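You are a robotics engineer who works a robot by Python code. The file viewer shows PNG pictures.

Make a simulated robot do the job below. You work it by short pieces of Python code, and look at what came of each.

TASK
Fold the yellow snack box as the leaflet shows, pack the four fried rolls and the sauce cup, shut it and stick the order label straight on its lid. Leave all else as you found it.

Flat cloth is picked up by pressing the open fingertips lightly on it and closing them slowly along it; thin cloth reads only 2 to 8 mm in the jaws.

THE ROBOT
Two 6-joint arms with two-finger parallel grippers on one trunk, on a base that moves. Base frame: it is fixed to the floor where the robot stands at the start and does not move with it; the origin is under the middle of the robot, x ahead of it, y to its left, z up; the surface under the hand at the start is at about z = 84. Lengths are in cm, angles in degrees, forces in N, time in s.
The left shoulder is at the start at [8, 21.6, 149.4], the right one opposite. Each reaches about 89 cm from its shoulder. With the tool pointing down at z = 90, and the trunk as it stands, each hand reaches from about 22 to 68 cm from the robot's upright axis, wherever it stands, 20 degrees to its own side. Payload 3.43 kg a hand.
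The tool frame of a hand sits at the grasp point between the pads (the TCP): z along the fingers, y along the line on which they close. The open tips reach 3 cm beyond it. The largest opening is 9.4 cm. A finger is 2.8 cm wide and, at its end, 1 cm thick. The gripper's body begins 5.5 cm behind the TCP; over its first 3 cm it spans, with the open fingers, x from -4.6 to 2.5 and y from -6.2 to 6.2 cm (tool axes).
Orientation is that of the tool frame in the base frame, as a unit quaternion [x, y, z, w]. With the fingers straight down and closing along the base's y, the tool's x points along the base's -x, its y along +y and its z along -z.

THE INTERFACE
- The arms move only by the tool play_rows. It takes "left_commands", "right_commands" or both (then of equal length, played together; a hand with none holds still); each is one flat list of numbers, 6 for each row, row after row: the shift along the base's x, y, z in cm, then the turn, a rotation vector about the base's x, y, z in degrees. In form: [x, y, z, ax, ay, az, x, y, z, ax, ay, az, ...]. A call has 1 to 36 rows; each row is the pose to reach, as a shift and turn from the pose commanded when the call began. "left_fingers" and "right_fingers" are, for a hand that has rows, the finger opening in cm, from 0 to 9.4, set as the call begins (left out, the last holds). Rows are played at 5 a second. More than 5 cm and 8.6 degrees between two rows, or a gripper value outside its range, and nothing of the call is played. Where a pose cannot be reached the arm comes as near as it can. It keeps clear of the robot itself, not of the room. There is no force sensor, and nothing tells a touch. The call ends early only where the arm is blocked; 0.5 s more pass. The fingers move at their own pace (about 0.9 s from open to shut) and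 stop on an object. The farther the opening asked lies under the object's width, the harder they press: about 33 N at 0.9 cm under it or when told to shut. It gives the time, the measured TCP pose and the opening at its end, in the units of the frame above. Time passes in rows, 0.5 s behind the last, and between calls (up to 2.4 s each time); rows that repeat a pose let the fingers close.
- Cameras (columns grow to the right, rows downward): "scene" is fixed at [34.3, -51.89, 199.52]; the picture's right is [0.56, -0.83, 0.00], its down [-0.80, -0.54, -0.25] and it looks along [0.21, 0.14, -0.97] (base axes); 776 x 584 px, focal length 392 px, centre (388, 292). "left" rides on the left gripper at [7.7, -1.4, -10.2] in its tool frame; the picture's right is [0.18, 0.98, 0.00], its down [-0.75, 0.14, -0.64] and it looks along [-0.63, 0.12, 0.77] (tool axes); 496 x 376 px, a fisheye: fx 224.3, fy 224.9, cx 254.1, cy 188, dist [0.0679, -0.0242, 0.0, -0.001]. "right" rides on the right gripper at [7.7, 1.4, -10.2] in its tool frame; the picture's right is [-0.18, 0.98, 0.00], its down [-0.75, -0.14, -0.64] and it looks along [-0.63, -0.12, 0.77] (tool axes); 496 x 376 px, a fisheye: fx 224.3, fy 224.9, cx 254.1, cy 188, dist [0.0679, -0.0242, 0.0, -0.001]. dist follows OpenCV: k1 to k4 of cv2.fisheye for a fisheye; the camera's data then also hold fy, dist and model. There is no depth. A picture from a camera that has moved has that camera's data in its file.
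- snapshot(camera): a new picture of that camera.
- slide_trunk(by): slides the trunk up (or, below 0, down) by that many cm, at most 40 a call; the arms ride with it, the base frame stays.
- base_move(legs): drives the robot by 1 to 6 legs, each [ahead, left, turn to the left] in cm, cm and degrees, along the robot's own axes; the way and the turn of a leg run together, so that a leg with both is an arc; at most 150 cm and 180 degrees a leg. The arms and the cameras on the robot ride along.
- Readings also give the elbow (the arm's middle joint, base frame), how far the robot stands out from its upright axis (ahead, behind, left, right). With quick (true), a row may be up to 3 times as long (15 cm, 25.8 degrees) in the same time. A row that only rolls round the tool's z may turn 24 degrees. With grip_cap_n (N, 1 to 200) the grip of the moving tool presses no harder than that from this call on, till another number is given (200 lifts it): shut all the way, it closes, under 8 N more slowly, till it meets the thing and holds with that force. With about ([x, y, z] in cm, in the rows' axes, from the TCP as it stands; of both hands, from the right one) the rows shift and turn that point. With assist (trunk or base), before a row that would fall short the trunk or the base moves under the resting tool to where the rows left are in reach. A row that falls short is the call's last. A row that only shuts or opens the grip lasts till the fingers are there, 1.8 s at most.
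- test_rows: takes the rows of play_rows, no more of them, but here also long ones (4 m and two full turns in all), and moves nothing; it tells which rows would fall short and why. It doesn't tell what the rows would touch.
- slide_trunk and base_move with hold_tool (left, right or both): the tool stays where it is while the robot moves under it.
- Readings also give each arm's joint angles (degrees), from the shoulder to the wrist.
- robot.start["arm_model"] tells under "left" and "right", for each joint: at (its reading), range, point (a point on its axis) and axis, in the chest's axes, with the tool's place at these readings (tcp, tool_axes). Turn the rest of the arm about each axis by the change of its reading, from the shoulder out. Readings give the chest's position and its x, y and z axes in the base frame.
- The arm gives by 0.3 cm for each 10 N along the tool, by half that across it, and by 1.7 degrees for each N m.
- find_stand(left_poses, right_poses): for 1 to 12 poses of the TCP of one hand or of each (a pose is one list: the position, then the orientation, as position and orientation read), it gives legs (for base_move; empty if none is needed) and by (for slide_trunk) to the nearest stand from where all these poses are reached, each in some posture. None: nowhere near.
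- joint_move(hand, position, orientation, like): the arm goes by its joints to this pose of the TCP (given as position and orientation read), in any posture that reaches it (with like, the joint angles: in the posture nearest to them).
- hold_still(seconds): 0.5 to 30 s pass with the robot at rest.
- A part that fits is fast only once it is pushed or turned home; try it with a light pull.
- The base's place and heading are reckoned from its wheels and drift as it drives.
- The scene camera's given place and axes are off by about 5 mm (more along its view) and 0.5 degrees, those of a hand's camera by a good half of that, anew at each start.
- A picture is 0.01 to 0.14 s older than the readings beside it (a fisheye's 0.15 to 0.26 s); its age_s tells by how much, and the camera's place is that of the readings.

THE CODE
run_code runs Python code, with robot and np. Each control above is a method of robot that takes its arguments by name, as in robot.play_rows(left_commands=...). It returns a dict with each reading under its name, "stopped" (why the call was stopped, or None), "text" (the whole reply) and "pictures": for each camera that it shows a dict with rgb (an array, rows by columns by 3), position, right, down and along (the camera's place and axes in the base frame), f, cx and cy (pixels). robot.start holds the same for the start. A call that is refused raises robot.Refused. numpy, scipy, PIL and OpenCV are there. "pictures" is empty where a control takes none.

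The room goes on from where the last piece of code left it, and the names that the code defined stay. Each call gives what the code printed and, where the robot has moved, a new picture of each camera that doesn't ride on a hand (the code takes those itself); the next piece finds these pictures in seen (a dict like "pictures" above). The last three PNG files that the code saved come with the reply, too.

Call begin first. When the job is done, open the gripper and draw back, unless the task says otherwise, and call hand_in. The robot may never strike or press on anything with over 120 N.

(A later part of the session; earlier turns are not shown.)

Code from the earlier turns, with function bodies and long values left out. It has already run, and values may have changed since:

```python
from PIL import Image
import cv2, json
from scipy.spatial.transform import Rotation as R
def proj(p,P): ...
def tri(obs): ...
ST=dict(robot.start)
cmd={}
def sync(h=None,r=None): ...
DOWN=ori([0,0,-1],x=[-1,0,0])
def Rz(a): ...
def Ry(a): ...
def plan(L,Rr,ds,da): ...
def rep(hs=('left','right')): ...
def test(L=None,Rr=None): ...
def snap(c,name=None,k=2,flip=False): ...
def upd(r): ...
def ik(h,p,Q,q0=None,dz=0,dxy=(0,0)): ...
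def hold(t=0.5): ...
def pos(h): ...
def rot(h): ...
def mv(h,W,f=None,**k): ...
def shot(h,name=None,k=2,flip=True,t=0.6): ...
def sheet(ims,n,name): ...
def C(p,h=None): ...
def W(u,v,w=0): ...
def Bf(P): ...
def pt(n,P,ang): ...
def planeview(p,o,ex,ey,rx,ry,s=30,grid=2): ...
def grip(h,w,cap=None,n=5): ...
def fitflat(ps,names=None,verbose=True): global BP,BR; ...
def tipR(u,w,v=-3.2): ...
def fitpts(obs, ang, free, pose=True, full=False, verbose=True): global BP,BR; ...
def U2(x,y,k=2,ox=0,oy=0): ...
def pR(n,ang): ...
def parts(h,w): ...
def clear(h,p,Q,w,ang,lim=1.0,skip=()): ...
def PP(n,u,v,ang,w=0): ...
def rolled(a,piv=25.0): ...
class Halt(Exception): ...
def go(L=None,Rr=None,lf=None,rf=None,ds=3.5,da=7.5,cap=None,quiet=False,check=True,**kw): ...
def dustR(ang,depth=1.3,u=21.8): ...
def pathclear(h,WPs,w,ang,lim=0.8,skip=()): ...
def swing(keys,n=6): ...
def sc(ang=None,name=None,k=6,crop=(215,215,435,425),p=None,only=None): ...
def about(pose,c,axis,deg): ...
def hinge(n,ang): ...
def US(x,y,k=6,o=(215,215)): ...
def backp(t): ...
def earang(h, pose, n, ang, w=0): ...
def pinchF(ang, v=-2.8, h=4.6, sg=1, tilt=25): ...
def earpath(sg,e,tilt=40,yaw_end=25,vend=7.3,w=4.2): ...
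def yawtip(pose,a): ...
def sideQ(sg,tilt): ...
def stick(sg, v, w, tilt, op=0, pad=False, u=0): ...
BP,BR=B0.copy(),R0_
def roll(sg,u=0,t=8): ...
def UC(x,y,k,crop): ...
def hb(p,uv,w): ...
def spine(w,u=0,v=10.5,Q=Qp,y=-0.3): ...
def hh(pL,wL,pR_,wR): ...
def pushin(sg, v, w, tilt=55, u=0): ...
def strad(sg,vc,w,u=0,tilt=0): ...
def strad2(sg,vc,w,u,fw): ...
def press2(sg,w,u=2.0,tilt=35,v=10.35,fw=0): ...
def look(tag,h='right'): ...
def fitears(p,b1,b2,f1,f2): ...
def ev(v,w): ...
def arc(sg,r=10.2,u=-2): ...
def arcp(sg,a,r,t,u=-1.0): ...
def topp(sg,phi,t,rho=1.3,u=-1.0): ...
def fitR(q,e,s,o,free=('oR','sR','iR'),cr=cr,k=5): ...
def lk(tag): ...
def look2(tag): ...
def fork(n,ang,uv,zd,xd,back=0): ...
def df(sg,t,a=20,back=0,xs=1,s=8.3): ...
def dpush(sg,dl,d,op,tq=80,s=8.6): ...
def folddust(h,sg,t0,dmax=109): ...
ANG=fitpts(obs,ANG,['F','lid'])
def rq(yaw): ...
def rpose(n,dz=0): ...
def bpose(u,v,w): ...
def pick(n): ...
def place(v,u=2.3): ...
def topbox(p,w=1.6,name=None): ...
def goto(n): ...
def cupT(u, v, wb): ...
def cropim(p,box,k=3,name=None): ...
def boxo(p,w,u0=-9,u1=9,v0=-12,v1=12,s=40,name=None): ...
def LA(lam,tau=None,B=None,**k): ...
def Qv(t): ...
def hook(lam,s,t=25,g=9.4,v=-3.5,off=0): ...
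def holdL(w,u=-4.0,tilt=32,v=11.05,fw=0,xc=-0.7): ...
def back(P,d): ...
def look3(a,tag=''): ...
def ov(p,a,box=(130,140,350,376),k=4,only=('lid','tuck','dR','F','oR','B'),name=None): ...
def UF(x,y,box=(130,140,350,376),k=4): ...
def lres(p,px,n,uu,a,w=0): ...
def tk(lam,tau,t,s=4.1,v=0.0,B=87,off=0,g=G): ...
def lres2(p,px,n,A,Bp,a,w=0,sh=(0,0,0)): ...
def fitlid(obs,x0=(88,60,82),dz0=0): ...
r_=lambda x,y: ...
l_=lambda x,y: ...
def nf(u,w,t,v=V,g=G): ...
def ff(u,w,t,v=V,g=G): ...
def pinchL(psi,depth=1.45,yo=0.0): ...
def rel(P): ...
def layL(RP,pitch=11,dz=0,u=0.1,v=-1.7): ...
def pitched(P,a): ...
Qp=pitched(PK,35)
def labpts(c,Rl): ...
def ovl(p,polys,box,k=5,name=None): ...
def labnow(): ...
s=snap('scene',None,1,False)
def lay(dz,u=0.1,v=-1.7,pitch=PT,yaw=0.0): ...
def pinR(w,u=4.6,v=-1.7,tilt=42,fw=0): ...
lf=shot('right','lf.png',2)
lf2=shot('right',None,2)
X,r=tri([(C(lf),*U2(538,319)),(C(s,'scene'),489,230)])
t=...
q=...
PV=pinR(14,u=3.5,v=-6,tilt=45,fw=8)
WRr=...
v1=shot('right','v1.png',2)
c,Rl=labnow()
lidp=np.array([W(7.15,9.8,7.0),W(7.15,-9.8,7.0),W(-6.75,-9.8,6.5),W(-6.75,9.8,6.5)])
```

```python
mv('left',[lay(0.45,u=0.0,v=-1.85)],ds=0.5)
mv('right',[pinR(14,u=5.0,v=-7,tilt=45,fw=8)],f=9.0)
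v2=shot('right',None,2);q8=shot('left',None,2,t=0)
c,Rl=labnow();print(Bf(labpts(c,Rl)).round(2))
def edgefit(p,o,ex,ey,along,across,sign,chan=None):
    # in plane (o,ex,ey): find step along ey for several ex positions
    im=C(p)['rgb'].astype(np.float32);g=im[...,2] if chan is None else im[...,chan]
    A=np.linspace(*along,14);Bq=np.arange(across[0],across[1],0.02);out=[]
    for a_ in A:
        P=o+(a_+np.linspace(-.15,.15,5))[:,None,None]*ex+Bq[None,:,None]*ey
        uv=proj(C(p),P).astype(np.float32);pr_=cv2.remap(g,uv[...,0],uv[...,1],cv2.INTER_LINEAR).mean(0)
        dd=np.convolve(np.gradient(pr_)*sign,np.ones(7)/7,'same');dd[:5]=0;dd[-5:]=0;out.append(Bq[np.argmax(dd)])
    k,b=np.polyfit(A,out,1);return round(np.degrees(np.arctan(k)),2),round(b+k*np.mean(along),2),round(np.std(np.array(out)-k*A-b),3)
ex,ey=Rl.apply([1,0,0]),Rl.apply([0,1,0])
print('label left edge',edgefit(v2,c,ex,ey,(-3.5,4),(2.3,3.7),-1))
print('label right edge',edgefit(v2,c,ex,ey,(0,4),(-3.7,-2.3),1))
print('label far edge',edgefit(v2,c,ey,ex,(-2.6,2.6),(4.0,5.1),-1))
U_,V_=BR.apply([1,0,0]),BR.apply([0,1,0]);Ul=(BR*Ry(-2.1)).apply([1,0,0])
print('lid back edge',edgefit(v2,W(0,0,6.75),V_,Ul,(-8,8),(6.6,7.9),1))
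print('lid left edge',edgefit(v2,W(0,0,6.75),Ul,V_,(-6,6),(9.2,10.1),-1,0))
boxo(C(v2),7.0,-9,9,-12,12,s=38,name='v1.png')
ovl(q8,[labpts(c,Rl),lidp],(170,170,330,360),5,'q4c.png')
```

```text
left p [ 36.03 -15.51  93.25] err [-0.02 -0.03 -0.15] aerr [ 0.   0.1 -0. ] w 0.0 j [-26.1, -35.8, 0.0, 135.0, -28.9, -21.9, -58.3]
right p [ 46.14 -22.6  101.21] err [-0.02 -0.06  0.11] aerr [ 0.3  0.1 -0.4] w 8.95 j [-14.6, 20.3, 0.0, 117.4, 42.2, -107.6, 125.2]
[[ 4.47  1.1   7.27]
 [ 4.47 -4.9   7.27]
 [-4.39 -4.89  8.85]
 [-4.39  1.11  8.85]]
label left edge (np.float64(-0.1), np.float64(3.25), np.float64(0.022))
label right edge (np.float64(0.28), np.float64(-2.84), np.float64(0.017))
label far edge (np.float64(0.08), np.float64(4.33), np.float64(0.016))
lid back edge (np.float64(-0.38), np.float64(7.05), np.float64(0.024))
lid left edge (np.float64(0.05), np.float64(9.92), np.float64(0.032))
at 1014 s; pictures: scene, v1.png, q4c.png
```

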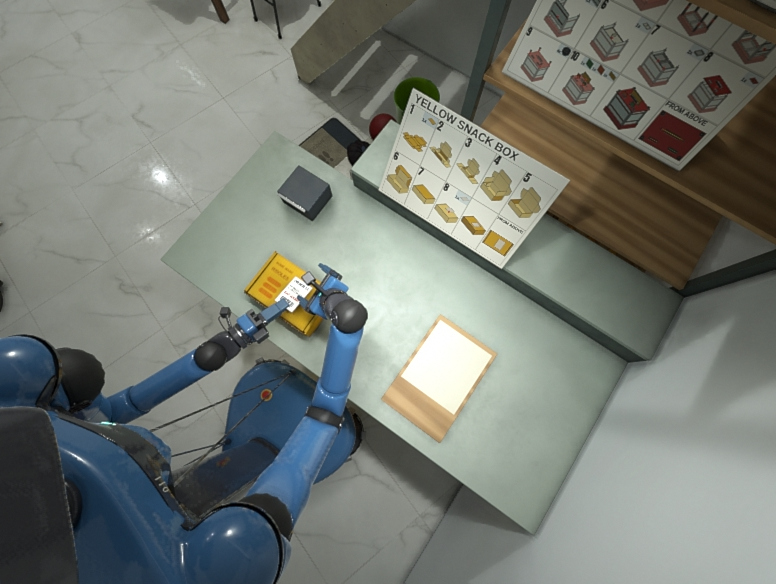

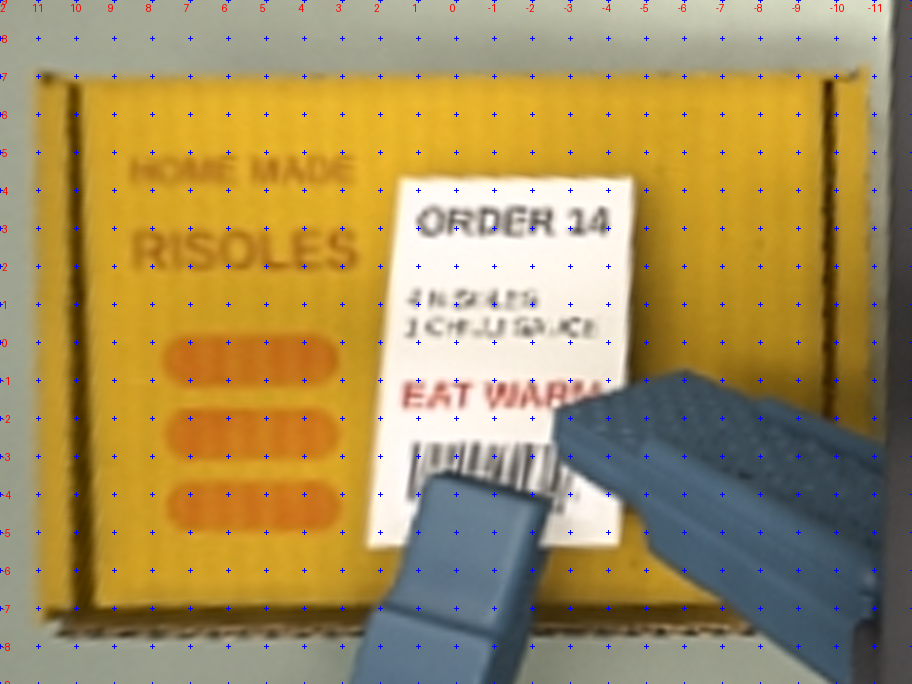

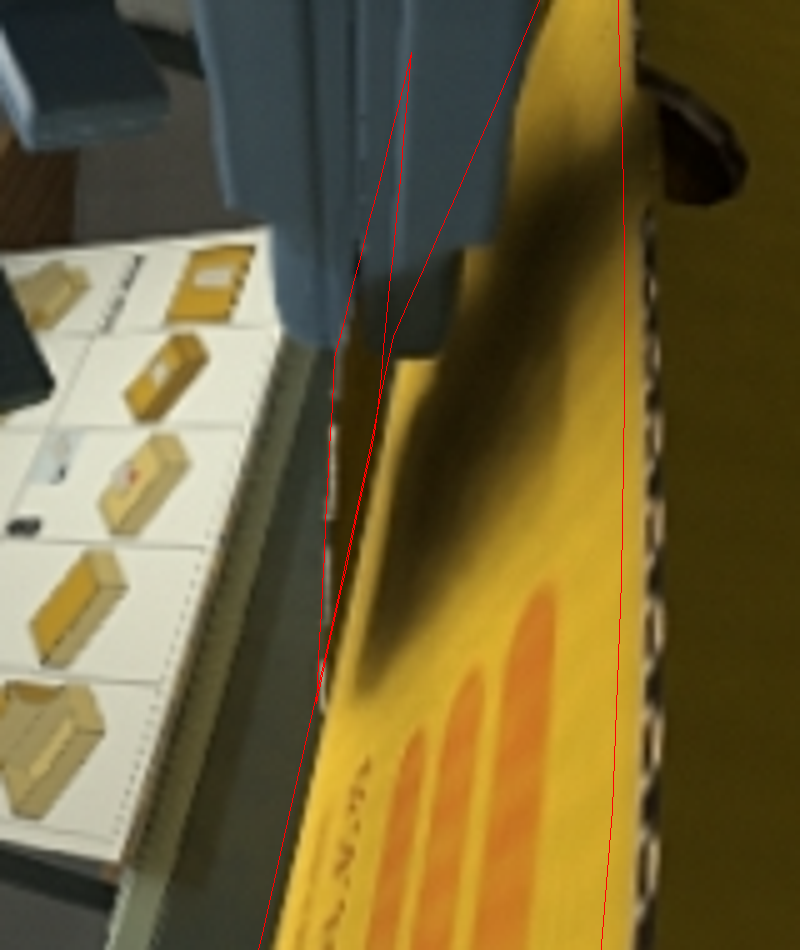

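```python
mv('left',[lay(0.02,u=0.15,v=-1.95)],ds=0.2)
print(Bf(labpts(*labnow())).round(2))
grip('right',0,None,5)
PN=lambda w:pinR(w,u=4.3,v=-1.9,tilt=40,fw=0)
print(hh((pos('left'),rot('left')),0.6,PN(7),0),clear('right',*PN(7.0),0,ANG,1.5))
mv('right',[PN(10),PN(7.6)],ds=1.0)
print(Bf(pos('right')+rot('right').apply([-1.4,0,3])))
v3=shot('right',None,2);q8=shot('left',None,2,t=0)
c,Rl=labnow()
ovl(v3,[labpts(c,Rl)],(150,150,400,376),3,'v1.png')
cropim(q8,(190,200,300,340),7,'q4c.png')
```

```text
left p [ 36.12 -15.65  92.88] err [-0.07 -0.07 -0.09] aerr [ 0.   0.1 -0. ] w 0.0 j [-26.1, -35.4, 0.0, 134.0, -29.6, -21.6, -57.5]
[[ 4.57  0.97  6.88]
 [ 4.57 -5.03  6.88]
 [-4.29 -5.02  8.46]
 [-4.29  0.98  8.46]]
right width 0.0 t 1016.7 
(np.float64(5.2), 'tip+/fin-') ['tip+/lid 0.1', 'tip-/lid 0.1']
right p [ 46.1  -17.18  94.69] err [-0.    0.02 -0.15] aerr [ 0.1  0.1 -0. ] w 0.0 j [-21.8, 22.1, 0.0, 103.6, 37.9, -104.3, 129.4]
[ 4.29109288 -1.95069868  7.38384436]
at 1020 s; pictures: scene, v1.png, q4c.png
```

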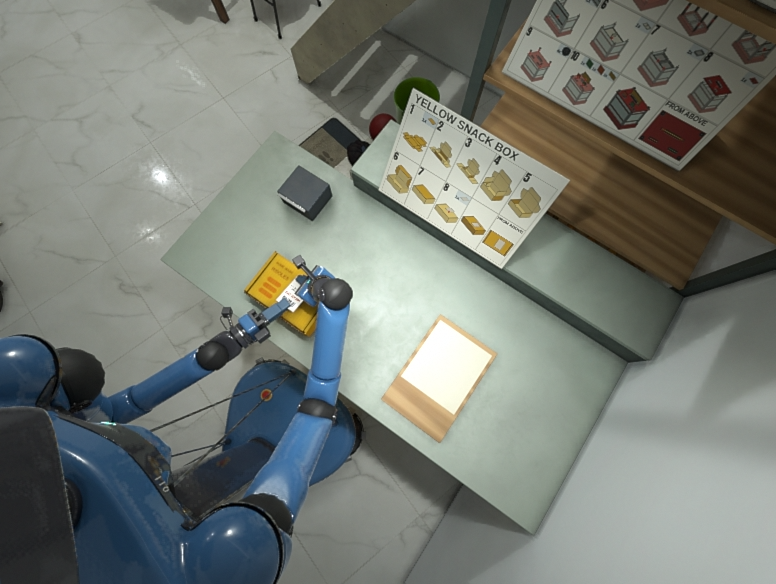

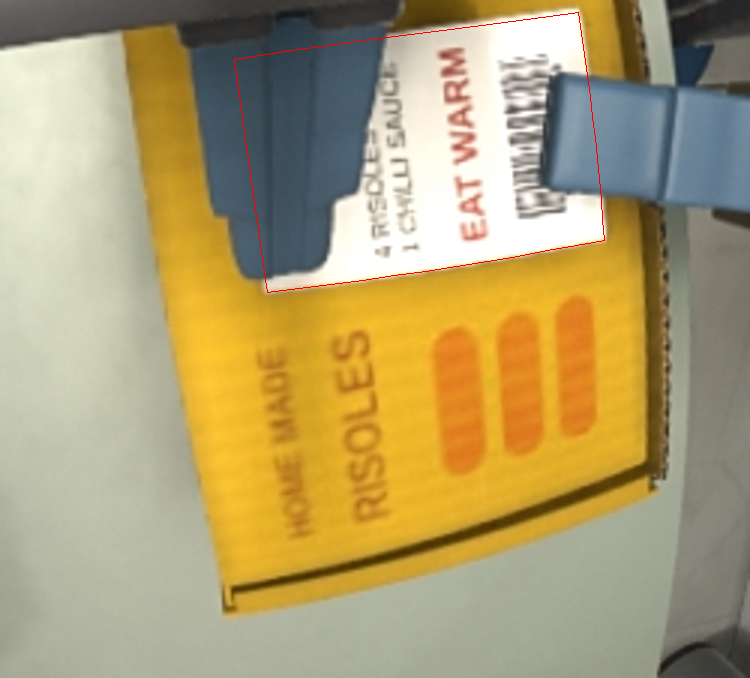

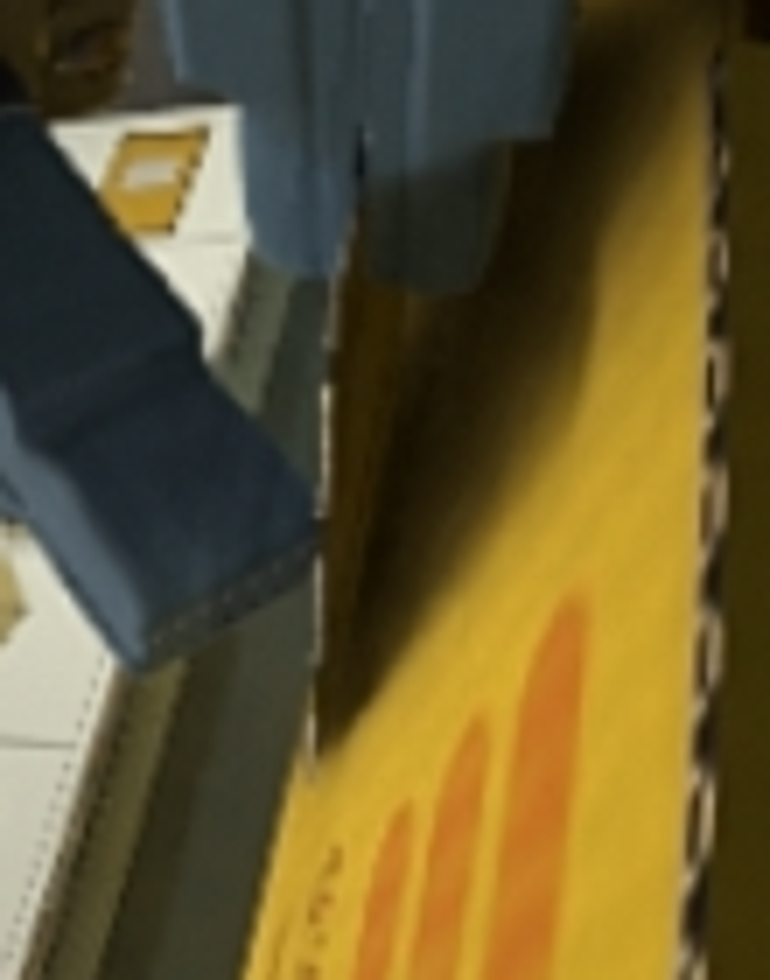

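```python
for i in range(9):
    mv('right',[cmd['right'][0]+[0,0,-0.1]],quiet=True)
    e=Bf(pos('right')+rot('right').apply([-1.4,0,3]));lag=pos('right')[2]-cmd['right'][0][2]
    print(i,e.round(2),'lag',round(lag,2),'left',pos('left'))
    if lag>0.13 and e[2]<7.25: break
v3=shot('right',None,2);q8=shot('left',None,2,t=0)
sheet([ovl(v3,[labpts(*labnow())],(200,150,400,330),3),cropim(q8,(190,200,300,335),4)],2,'v1.png')
```

```text
0 [ 4.34 -2.06  7.29] lag -0.14 left [ 36.11 -15.65  92.89]
1 [ 4.35 -2.06  7.26] lag -0.07 left [ 36.11 -15.65  92.89]
2 [ 4.25 -2.15  7.2 ] lag -0.03 left [ 36.11 -15.65  92.89]
3 [ 4.37 -1.97  7.14] lag 0.01 left [ 36.11 -15.65  92.88]
4 [ 4.36 -1.98  7.12] lag 0.09 left [ 36.11 -15.65  92.88]
5 [ 4.36 -1.96  7.11] lag 0.17 left [ 36.11 -15.66  92.88]
at 1023 s; pictures: scene, v1.png
```

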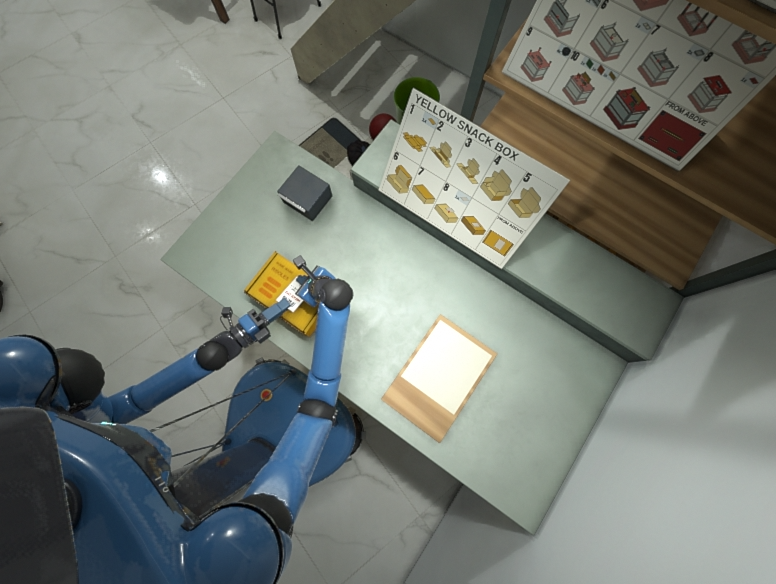

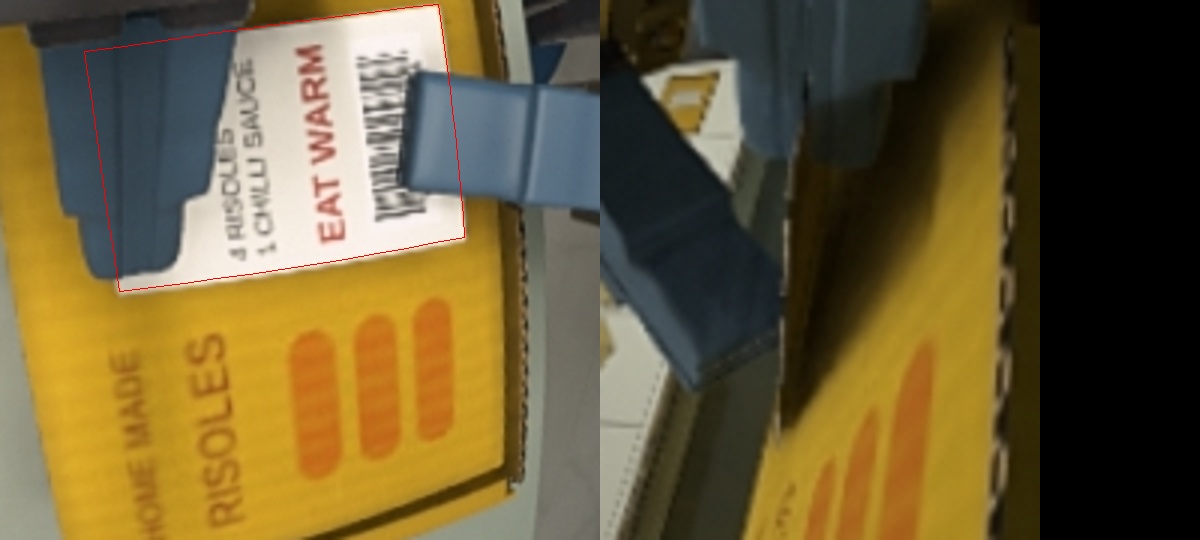

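```python
grip('left',0.55,None,4)
q9=shot('left',None,2,t=0.5)
p0=cmd['left'][0].copy()
mv('left',[p0+BR.apply([-1.2,0,0.05]),p0+BR.apply([-3.0,0,0.1])],ds=0.3)
v4=shot('right',None,2);q10=shot('left',None,2,t=0);rep()
tgt=labpts(W(0.1,-1.9,6.75),BR*Ry(-2))
ovl(v4,[tgt],(170,140,400,376),4,'v1.png')
sheet([cropim(q9,(190,200,300,340),4),cropim(q10,(190,200,300,340),4)],2,'q4c.png')
```

```text
left width 0.61 t 1023.8 
left p [ 33.34 -15.62  93.11] err [ 0.15 -0.07  0.04] aerr [0.1 0.2 0.1] w 0.6 j [-32.3, -40.2, 0.0, 136.3, -46.1, -23.3, -40.6]
left p [ 33.32 -15.62  93.08] err [ 0.13 -0.07  0.01] aerr [0.2 0.3 0.1] w 0.6 j [-32.3, -40.3, 0.0, 136.2, -46.2, -23.2, -40.5]
right p [ 46.21 -17.17  94.18] err [ 0.11  0.03 -0.06] aerr [ 0.   0.1 -0.1] w 0.0 j [-21.8, 21.7, 0.0, 103.1, 37.7, -103.6, 128.9]
at 1028 s; pictures: scene, v1.png, q4c.png
```

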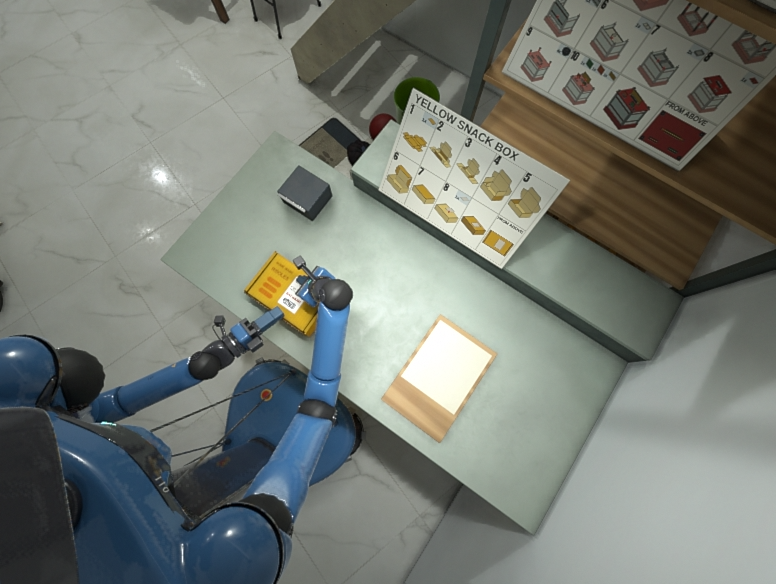

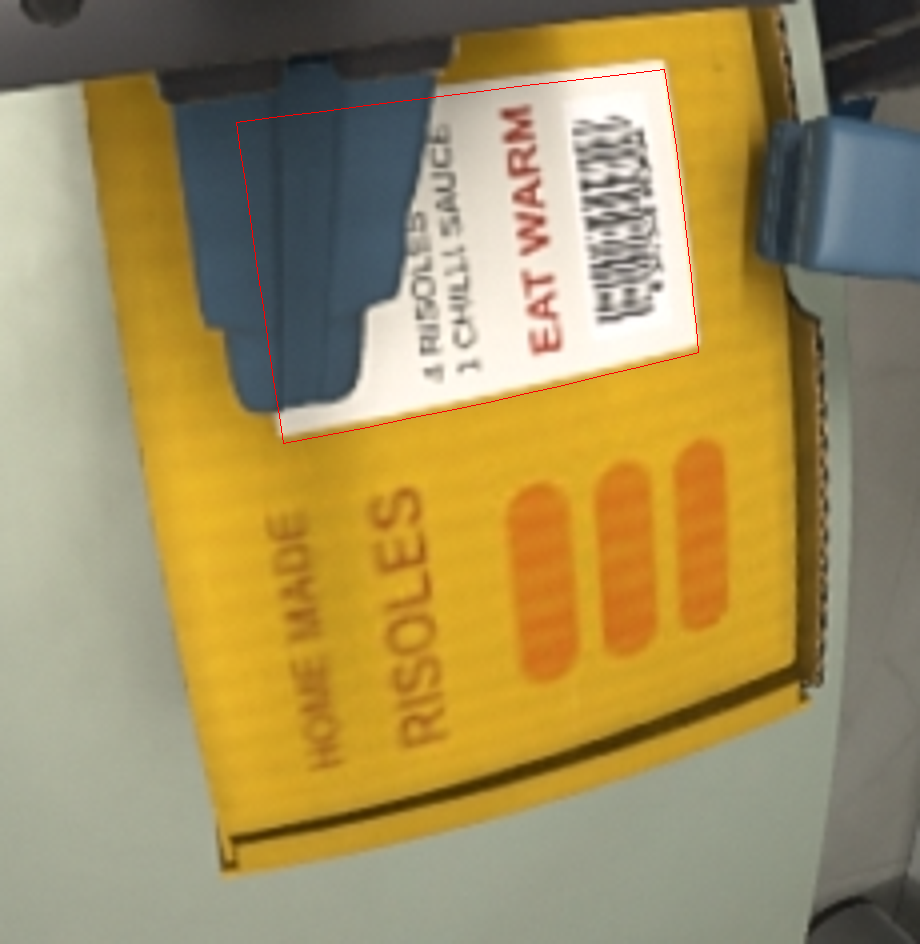

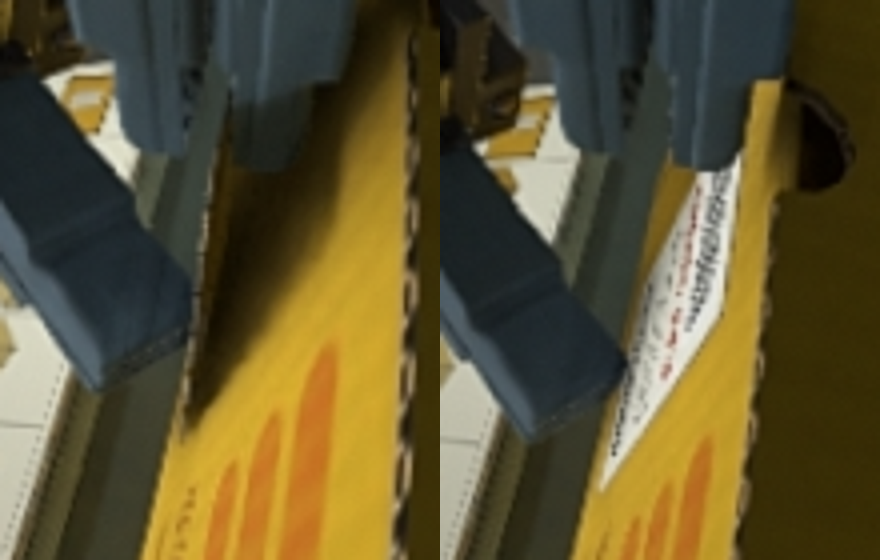

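```python
def pressat(u,v,target=0.3,hover=7.5,dwell=1.0,first=False):
    P=lambda w:pinR(w,u=u,v=v,tilt=40,fw=0)
    if not first:
        mv('right',[cmd['right'][0]+[0,0,1.2],P(hover+0.5)],ds=1.0,quiet=True)
        mv('right',[P(6.85+0.035*u+0.15)],ds=0.3,quiet=True)
    for i in range(10):
        e=Bf(pos('right')+rot('right').apply([-1.4,0,3]));lag=pos('right')[2]-cmd['right'][0][2]
        if lag>target: break
        mv('right',[cmd['right'][0]+[0,0,-0.12]],quiet=True)
    hold(dwell);print('press',u,v,'at',e.round(2),'lag',round(lag,2),i)
pressat(4.3,-1.9,0.22,first=True)
Ql=cmd['left'][1]
WL=[cmd['left'][0]+[0,0,3.0],(np.array([36,-8,99.]),Ql),(np.array([40,6,100.]),Ql)]
print(test(WL,None)['text']);pathclear('left',WL,0.6,ANG,1.0)
mv('left',WL,ds=2)
pressat(0.1,-1.9,0.25)
v5=shot('right',None,2,t=0);ovl(v5,[tgt],(120,140,400,376),3,'v1.png')
```

```text
press 4.3 -1.9 at [ 4.4  -1.94  6.85] lag 0.27 3
left hand would fall short: row 3 (row 3: the arm would meet the robot's body; short by 12.5 cm and 0.0 degrees; the last pose is in reach with the trunk moved by -5.0 cm; with assist the robot looks for a place from which the rows are in reach)
left hand would fall short: row 3 (row 3: the arm would meet the robot's body; short by 12.5 cm and 0.0 degrees; the last pose is in reach with the trunk moved by -5.0 cm; with assist the robot looks for a place from which the rows are in reach)
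left clear: {}
Traceback (most recent call last):
  File "code214", line 15, in <module>
    mv('left',WL,ds=2)
    ~~^^^^^^^^^^^^^^^^
  File "code11", line 8, in mv
    return go(L=W,lf=f,**k) if h=='left' else go(Rr=W,rf=f,**k)
           ~~^^^^^^^^^^^^^^
  File "code40", line 16, in go
    if 'every row is in reach' not in t: raise Halt('not played (%d of %d): '%(i,n)+t)
                                         ^^^^^^^^^^^^^^^^^^^^^^^^^^^^^^^^^^^^^^^^^^^^^
Halt: not played (0 of 15): left hand would fall short: row 9, 10, 11, 12, 13, 14, 15 (row 9: the arm would meet the robot's body; short by 1.5 cm and 0.0 degrees; the last pose is in reach with the trunk moved by -5.0 cm; with assist the robot looks for a place from which the rows are in reach)
at 1030 s; pictures: scene
```

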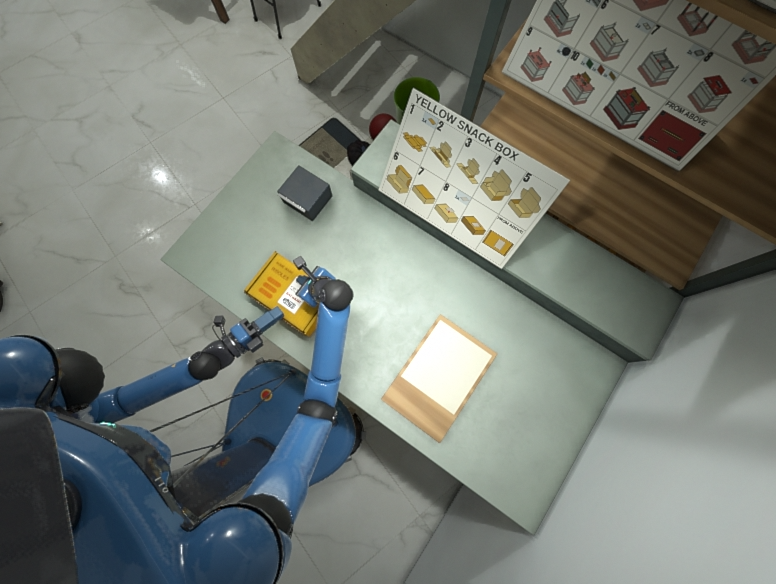

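```python
mv('right',[cmd['right'][0]+[0,0,1.0]],ds=0.3)
mv('right',[pinR(12,u=3.5,v=-8,tilt=42,fw=5)],ds=2)
v5=shot('right',None,2)
WL=[cmd['left'][0]+[0.5,0,2.5],(np.array([37,-14,99.3]),Ql),(np.array([52,3,100.]),Ql)]
t=test(WL,None)['text'];pathclear('left',WL,0.6,ANG,1.0)
print(min(hh(P,0.6,(pos('right'),rot('right')),0)[0] for P in plan(WL,None,1.5,5)['left']))
if 'every' in t: mv('left',WL,ds=2)
boxo(C(v5),6.8,-9,9,-12,12,s=38,name='v1.png')
```

```text
right p [ 46.2  -17.12  94.69] err [ 0.1   0.08 -0.19] aerr [ 0.2  0.2 -0. ] w 0.0 j [-21.9, 22.1, 0.0, 103.6, 37.9, -104.4, 129.5]
right p [ 44.91 -23.44  99.2 ] err [ 0.03 -0.06  0.01] aerr [-0.2  0.2 -0.5] w 0.0 j [-14.7, 19.0, 0.0, 117.1, 41.3, -110.8, 127.4]
every row is in reach
left clear: {}
6.1
left p [ 52.07   2.88 100.01] err [ 0.07 -0.12  0.01] aerr [ 0.1  0.3 -0.1] w 0.6 j [23.5, -3.0, 0.0, 123.6, 48.9, -55.3, -128.6]
at 1037 s; pictures: scene, v1.png
```

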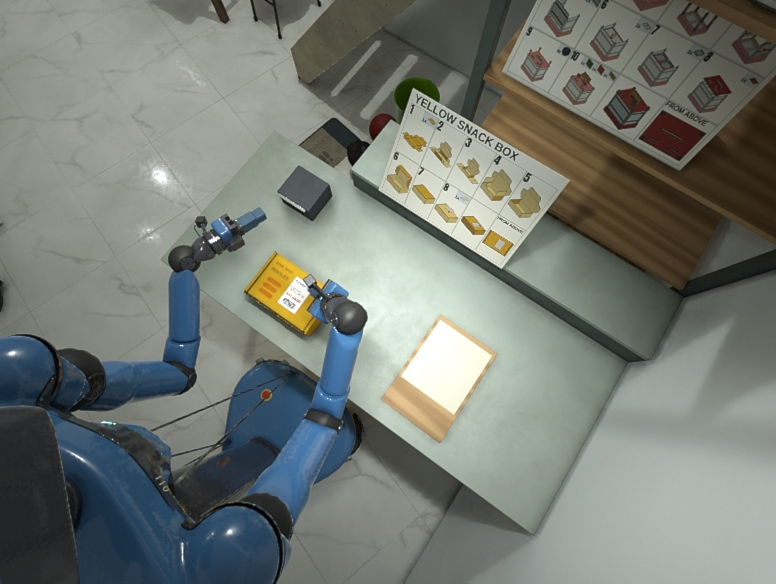

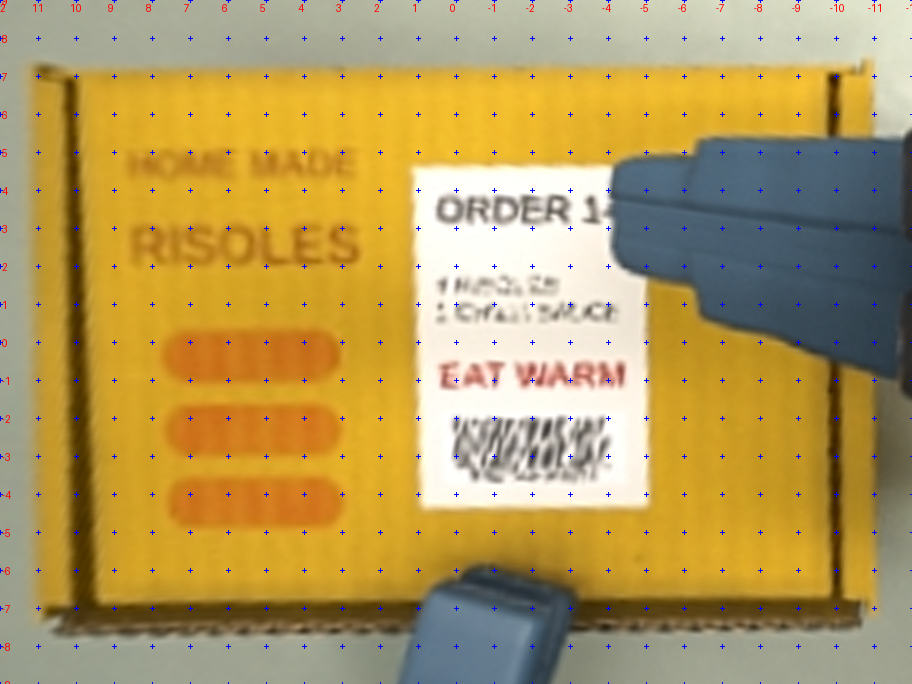

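```python
for u,v in ((0.1,-1.9),(-3.0,-1.9),(-3.1,0.2),(-3.1,-4.2),(3.3,-4.2),(3.3,0.2)):
    pressat(u,v,0.24,dwell=1.0)
mv('right',[cmd['right'][0]+[0,0,1.0]],ds=0.3)
mv('right',[pinR(12,u=3.5,v=-9,tilt=42,fw=5)],ds=2)
v6=shot('right',None,2)
boxo(C(v6),6.8,-9,9,-12,12,s=38,name='v1.png')
```

```text
press 0.1 -1.9 at [ 0.17 -2.03  6.76] lag 0.29 4
press -3.0 -1.9 at [-2.92 -2.04  6.6 ] lag 0.24 4
press -3.1 0.2 at [-3.    0.06  6.69] lag 0.33 4
press -3.1 -4.2 at [-3.07 -4.45  6.69] lag 0.45 5
press 3.3 -4.2 at [ 3.23 -4.2   6.98] lag 0.29 3
press 3.3 0.2 at [3.33 0.03 6.92] lag 0.46 5
right p [ 45.16 -15.21  94.64] err [ 0.04 -0.12 -0.12] aerr [-0.1  0.  -0.4] w 0.0 j [-24.8, 21.8, 0.0, 103.9, 36.4, -102.8, 131.4]
right p [ 44.91 -24.24  98.89] err [ 0.04  0.14 -0.3 ] aerr [-0.1  0.3  0.1] w 0.0 j [-13.3, 18.8, 0.0, 117.3, 42.2, -111.6, 126.3]
at 1073 s; pictures: scene, v1.png
```

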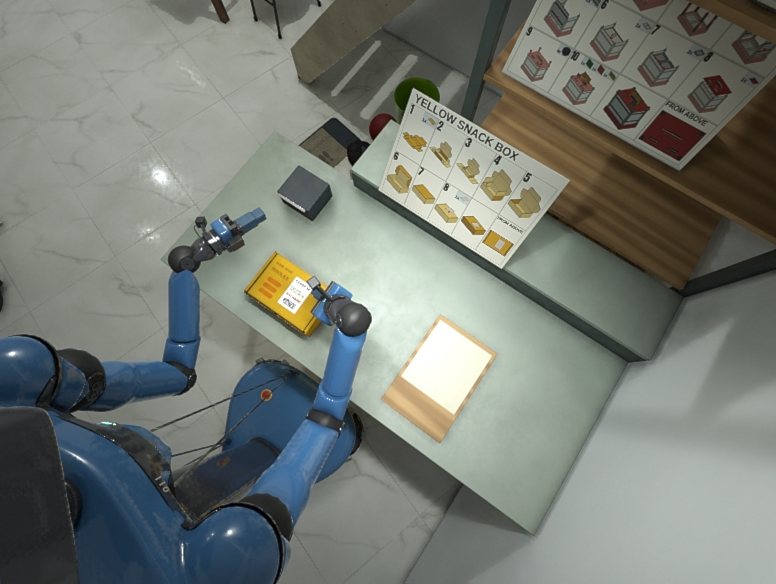

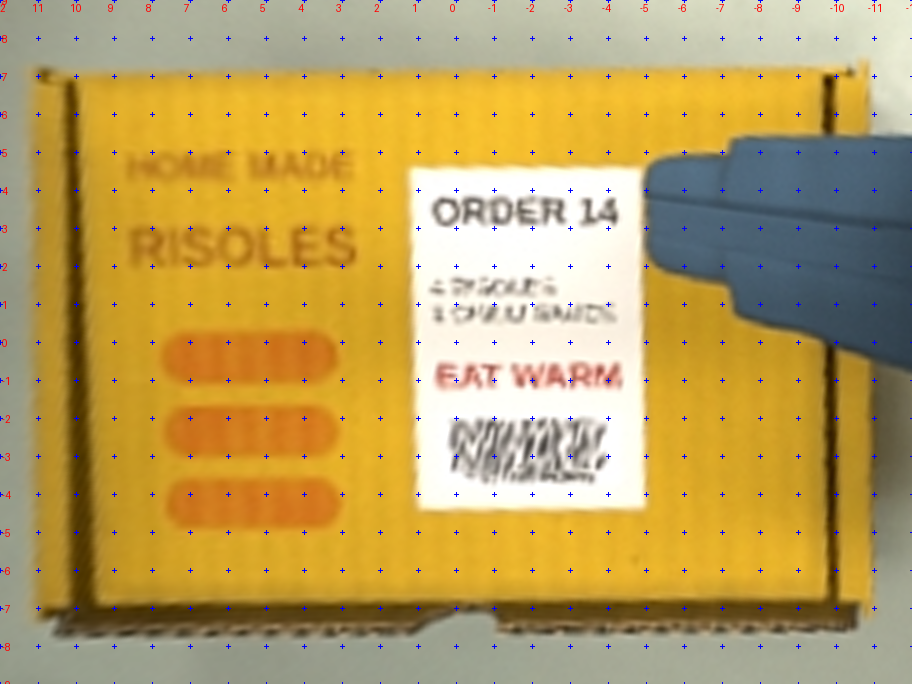

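```python
def meas(p):
    o=W(0,0,6.78);Ul=(BR*Ry(-2.1)).apply([1,0,0]);V_=BR.apply([0,1,0])
    r=dict(labL=edgefit(p,o,Ul,V_,(-3.8,4),(0.3,2.2),-1),labR=edgefit(p,o,Ul,V_,(-3.8,0),(-5.8,-3.9),1),labN=edgefit(p,o,V_,Ul,(-4.2,0.4),(-5.2,-3.95),1),
      lidL=edgefit(p,o,Ul,V_,(-6,6),(9.0,10.5),-1,0),lidB=edgefit(p,o,V_,Ul,(0,9),(6.5,7.9),1),lidF=edgefit(p,o,V_,Ul,(-8,8),(-7.3,-6.2),1,0))
    for k,v in r.items(): print('  ',k,[float(x) for x in v])
    print('   lid-left minus label-left',round(r['lidL'][1]-r['labL'][1],2))
meas(v6)
P=lambda w,v:pinR(w,u=0.1,v=v,tilt=40,fw=0)
mv('right',[P(8,-2.0)],ds=1.2,quiet=True);mv('right',[P(7.0,-2.0)],ds=0.3,quiet=True)
for i in range(6):
    e=Bf(pos('right')+rot('right').apply([-1.4,0,3]));lag=pos('right')[2]-cmd['right'][0][2];print(e.round(2),round(lag,2))
    if lag>0.08 and e[2]<6.9: break
    mv('right',[cmd['right'][0]+[0,0,-0.08]],quiet=True)
mv('right',[cmd['right'][0]+[0,0.5,0]],ds=0.1)
print(Bf(pos('right')+rot('right').apply([-1.4,0,3])).round(2))
mv('right',[cmd['right'][0]+[0,0,1.0]],ds=0.3,quiet=True)
mv('right',[pinR(12,u=3.5,v=-9,tilt=42,fw=5)],ds=2)
v7=shot('right',None,2);meas(v7)
boxo(C(v7),6.8,-9,9,-12,12,s=38,name='v1.png')
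```

```text
labL [0.08, 1.14, 0.01]
   labR [0.21, -4.9, 0.012]
   labN [-0.11, -4.45, 0.019]
   lidL [0.22, 9.76, 0.018]
   lidB [-0.47, 7.09, 0.022]
   lidF [-0.41, -6.96, 0.028]
   lid-left minus label-left 8.62
[ 0.14 -2.03  6.83] -0.1
[ 0.09 -2.06  6.83] -0.02
[-0.02 -2.23  6.81] 0.04
[-0.02 -2.23  6.79] 0.1
right p [ 41.9  -16.87  94.05] err [-0.   -0.11  0.05] aerr [-0.1 -0.  -0. ] w 0.0 j [-24.5, 16.5, 0.0, 111.0, 36.8, -104.6, 132.1]
[ 0.1  -1.69  6.74]
right p [ 44.97 -24.34  99.2 ] err [0.1  0.04 0.01] aerr [ 0.1  0.1 -0.1] w 0.0 j [-13.2, 18.8, 0.0, 117.4, 42.4, -111.4, 126.4]
   labL [-0.11, 1.02, 0.018]
   labR [0.29, -5.06, 0.008]
   labN [0.16, -4.44, 0.018]
   lidL [-0.14, 9.69, 0.018]
   lidB [-0.44, 7.17, 0.012]
   lidF [-0.43, -6.94, 0.028]
   lid-left minus label-left 8.67
at 1082 s; pictures: scene, v1.png
```

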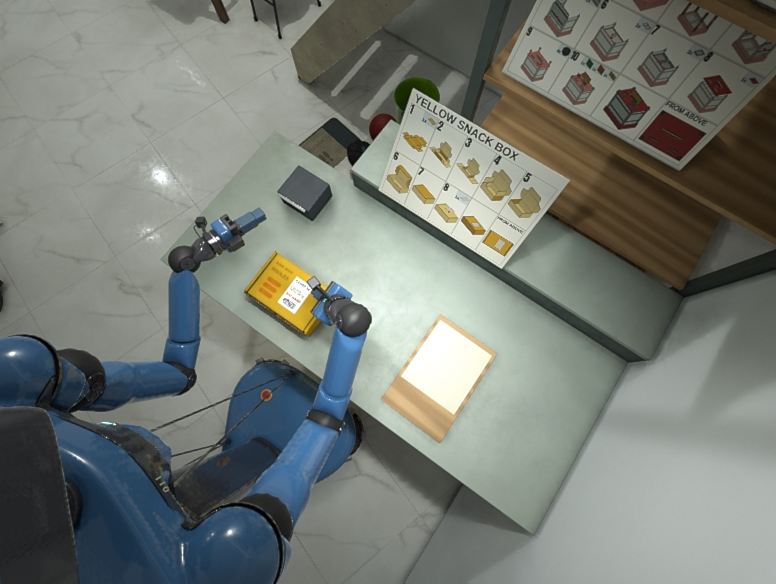

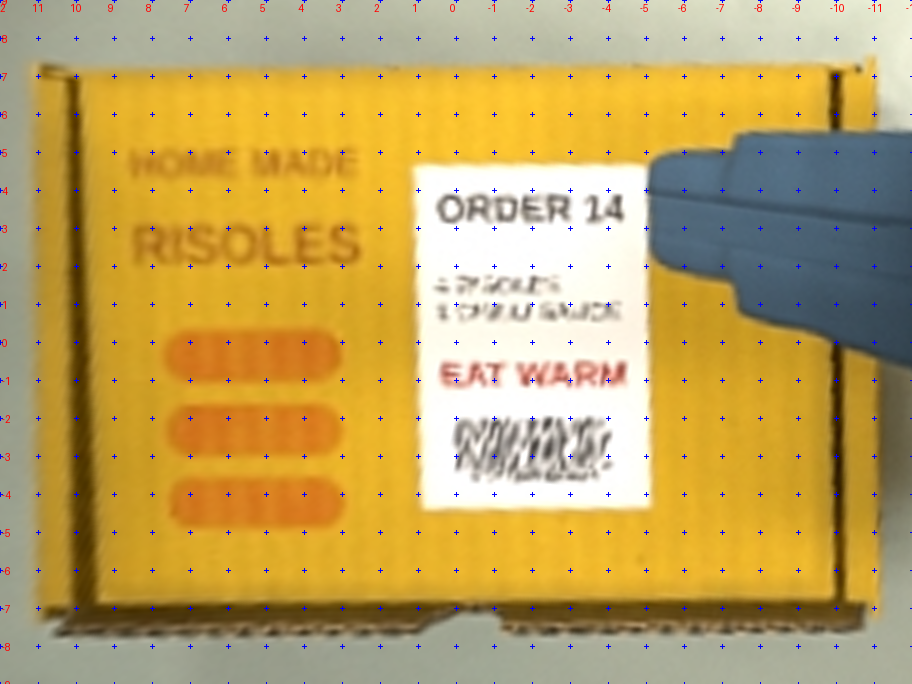

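```python
for u,v in ((0.1,-4.1),(0.1,0.3),(0.1,-1.9)):
    pressat(u,v,0.24,dwell=1.5)
mv('right',[cmd['right'][0]+[0,0,1.0]],ds=0.3,quiet=True)
mv('right',[pinR(13,u=3.5,v=-11,tilt=44,fw=8)],ds=2)
v8=shot('right',None,2);meas(v8)
boxo(C(v8),6.8,-9,9,-12,12,s=38,name='v1.png')
# left camera: low view from the left front
WL=[(np.array([44,1.5,97.5]),Ql)]
print(test(WL,None)['text']);pathclear('left',WL,0.6,ANG,2)
```

```text
press 0.1 -4.1 at [ 0.24 -4.2   6.71] lag 0.25 4
press 0.1 0.3 at [0.11 0.24 6.73] lag 0.27 4
press 0.1 -1.9 at [ 0.22 -1.98  6.83] lag 0.25 3
right p [ 44.64 -26.5   99.99] err [ 0.02 -0.03 -0.14] aerr [ 0.2  0.3 -0.1] w 0.0 j [-9.9, 16.9, 0.0, 121.0, 44.3, -110.7, 122.9]
   labL [0.15, 0.92, 0.016]
   labR [0.35, -5.12, 0.016]
   labN [-0.29, -4.37, 0.02]
   lidL [-0.08, 9.53, 0.036]
   lidB [-0.78, 7.19, 0.014]
   lidF [-0.26, -6.86, 0.024]
   lid-left minus label-left 8.61
every row is in reach
every row is in reach
left clear: {}
at 1103 s; pictures: scene, v1.png
```

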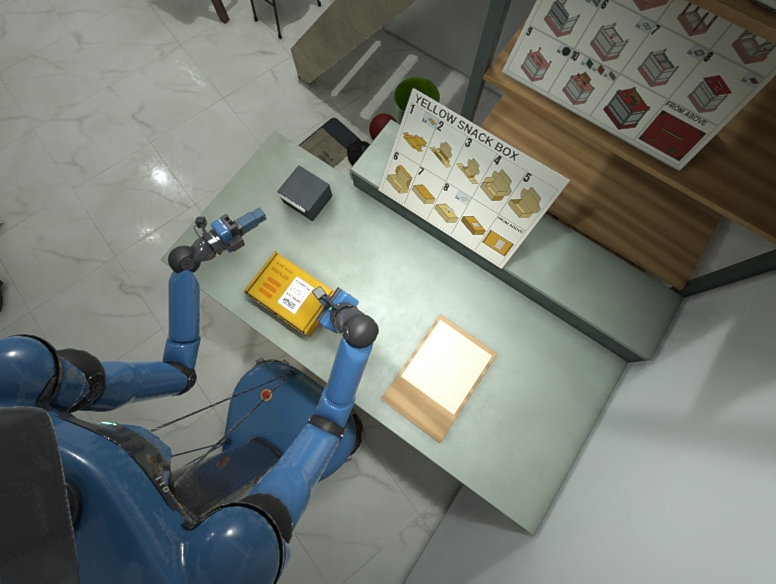

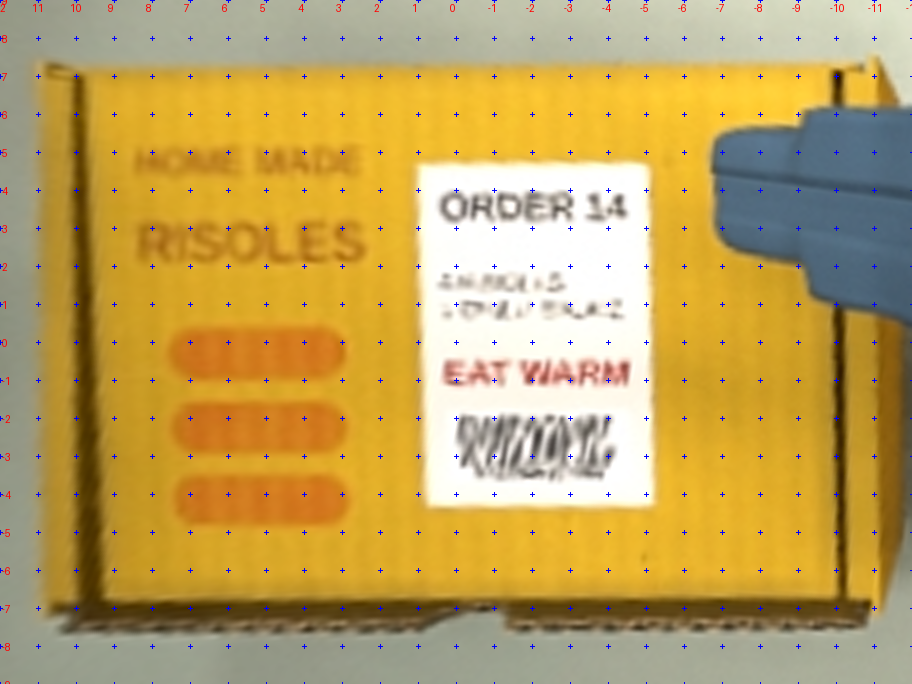

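```python
mv('right',[pinR(16,u=7,v=-22,tilt=42,fw=32)],f=8.0)
r=robot.slide_trunk(by=20);upd(r);sync('left');sync('right');rep();print(ST['chest position'])
PI=press2(-1,13,-2.5,38,-19,fw=8)
WL=[(np.array([48,8,108.]),Qp),PI]
t=test(WL,None)['text'];pathclear('left',WL,9,ANG,2)
if 'every' in t:
    mv('left',WL,f=9.0)
    f1=shot('left',None,2);cropim(f1,(110,120,400,330),4,'f1.png')
```

```text
right p [ 46.82 -37.14 102.67] err [ 0.07 -0.04 -0.04] aerr [-0.   0.3 -0. ] w 7.95 j [3.5, 12.4, 0.0, 131.9, 39.7, -106.4, 100.2]
left p [ 52.07   2.94 120.  ] err [0. 0. 0.] aerr [0. 0. 0.] w 0.6 j [23.6, -2.8, 0.0, 124.1, 48.6, -55.9, -127.9]
right p [ 46.75 -37.15 122.5 ] err [0. 0. 0.] aerr [0. 0. 0.] w 7.95 j [3.4, 12.9, 0.0, 132.1, 39.8, -107.0, 100.8]
[-3.76, -25.57, 146.76]
every row is in reach
left clear: {}
left p [39.07  5.94 99.65] err [-0.  -0.2 -0.1] aerr [ 0.2 -0.4  0.5] w 8.99 j [35.1, 6.0, 0.0, 99.1, 39.8, -115.4, -114.5]
at 1111 s; pictures: scene, f1.png
```

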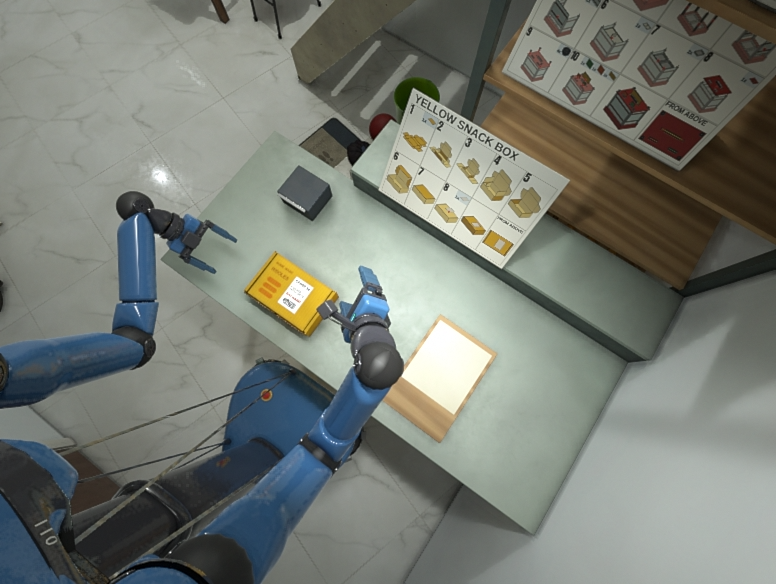

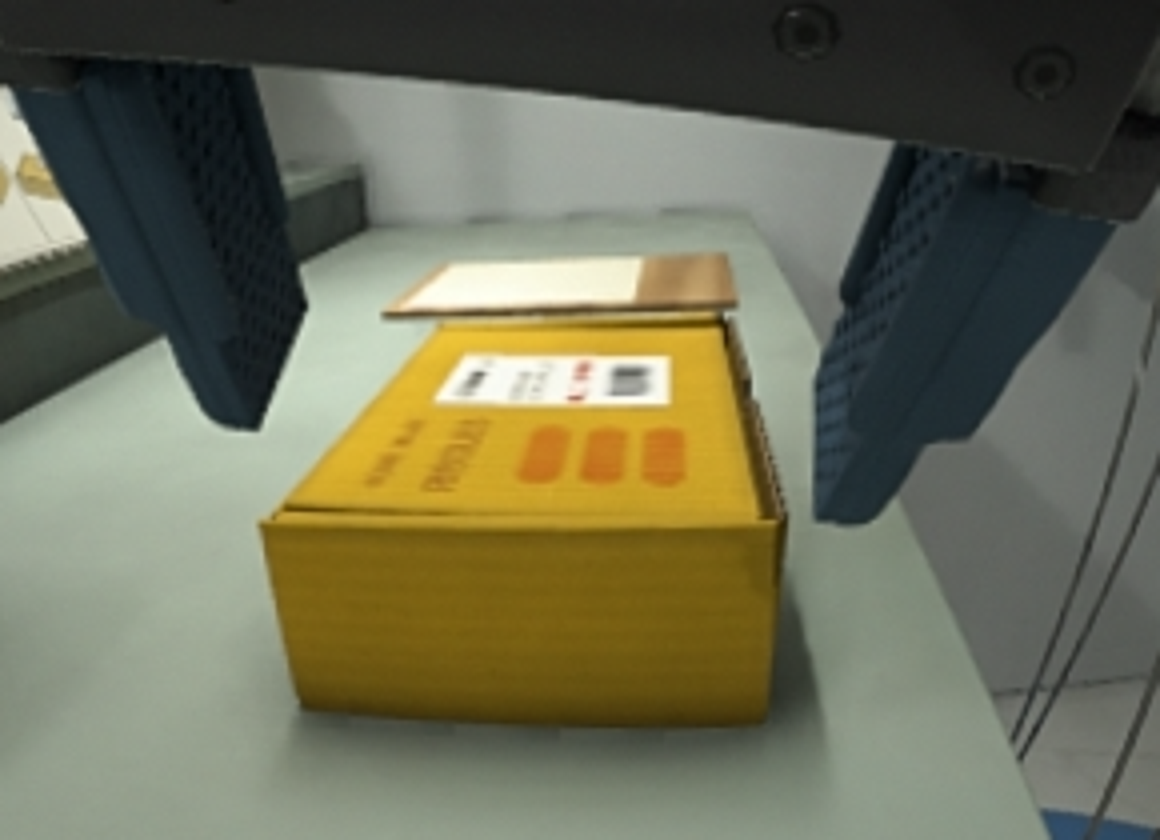

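```python
hold(25)
f2=shot('left',None,2,t=0)
sheet([cropim(f1,(160,180,330,310),4),cropim(f2,(160,180,330,310),4)],2,'f1.png')
WL=[(np.array([42,12,112.]),Ry(-40)*DOWN*Rz(90) if False else Qp)]
if 'every' in test(WL,None)['text']: mv('left',WL,f=9.4)
WRr=[(np.array([50,-52,118.]),cmd['right'][1])]
if 'every' in test(None,WRr)['text']: mv('right',WRr,f=9.4)
s=snap('scene',None,1,False)
a0=Image.fromarray(robot.start['pictures']['scene']['rgb']).crop((150,70,640,460));a1=Image.fromarray(C(s,'scene')['rgb']).crop((150,70,640,460))
sheet([a0.resize((735,585)),a1.resize((735,585))],2,'cmp.png');rep()
```

```text
every row is in reach
left p [ 41.86  12.04 112.13] err [-0.14  0.04  0.13] aerr [-0.   0.   0.1] w 9.4 j [44.2, -3.4, 0.0, 125.2, 46.4, -88.8, -138.8]
every row is in reach
right p [ 50.11 -52.12 118.17] err [ 0.11 -0.12  0.17] aerr [ 0.3 -0.7 -0.1] w 9.35 j [25.3, 16.5, 0.0, 115.8, 50.7, -108.0, 80.8]
left p [ 42.05  12.1  111.73] err [ 0.05  0.1  -0.27] aerr [ 0.1 -0.3  0.3] w 9.4 j [44.3, -3.7, 0.0, 125.1, 46.5, -88.3, -139.3]
right p [ 50.11 -52.12 118.17] err [ 0.11 -0.12  0.17] aerr [ 0.3 -0.7 -0.1] w 9.35 j [25.3, 16.5, 0.0, 115.8, 50.7, -108.0, 80.8]
at 1139 s; pictures: scene, f1.png, cmp.png
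```

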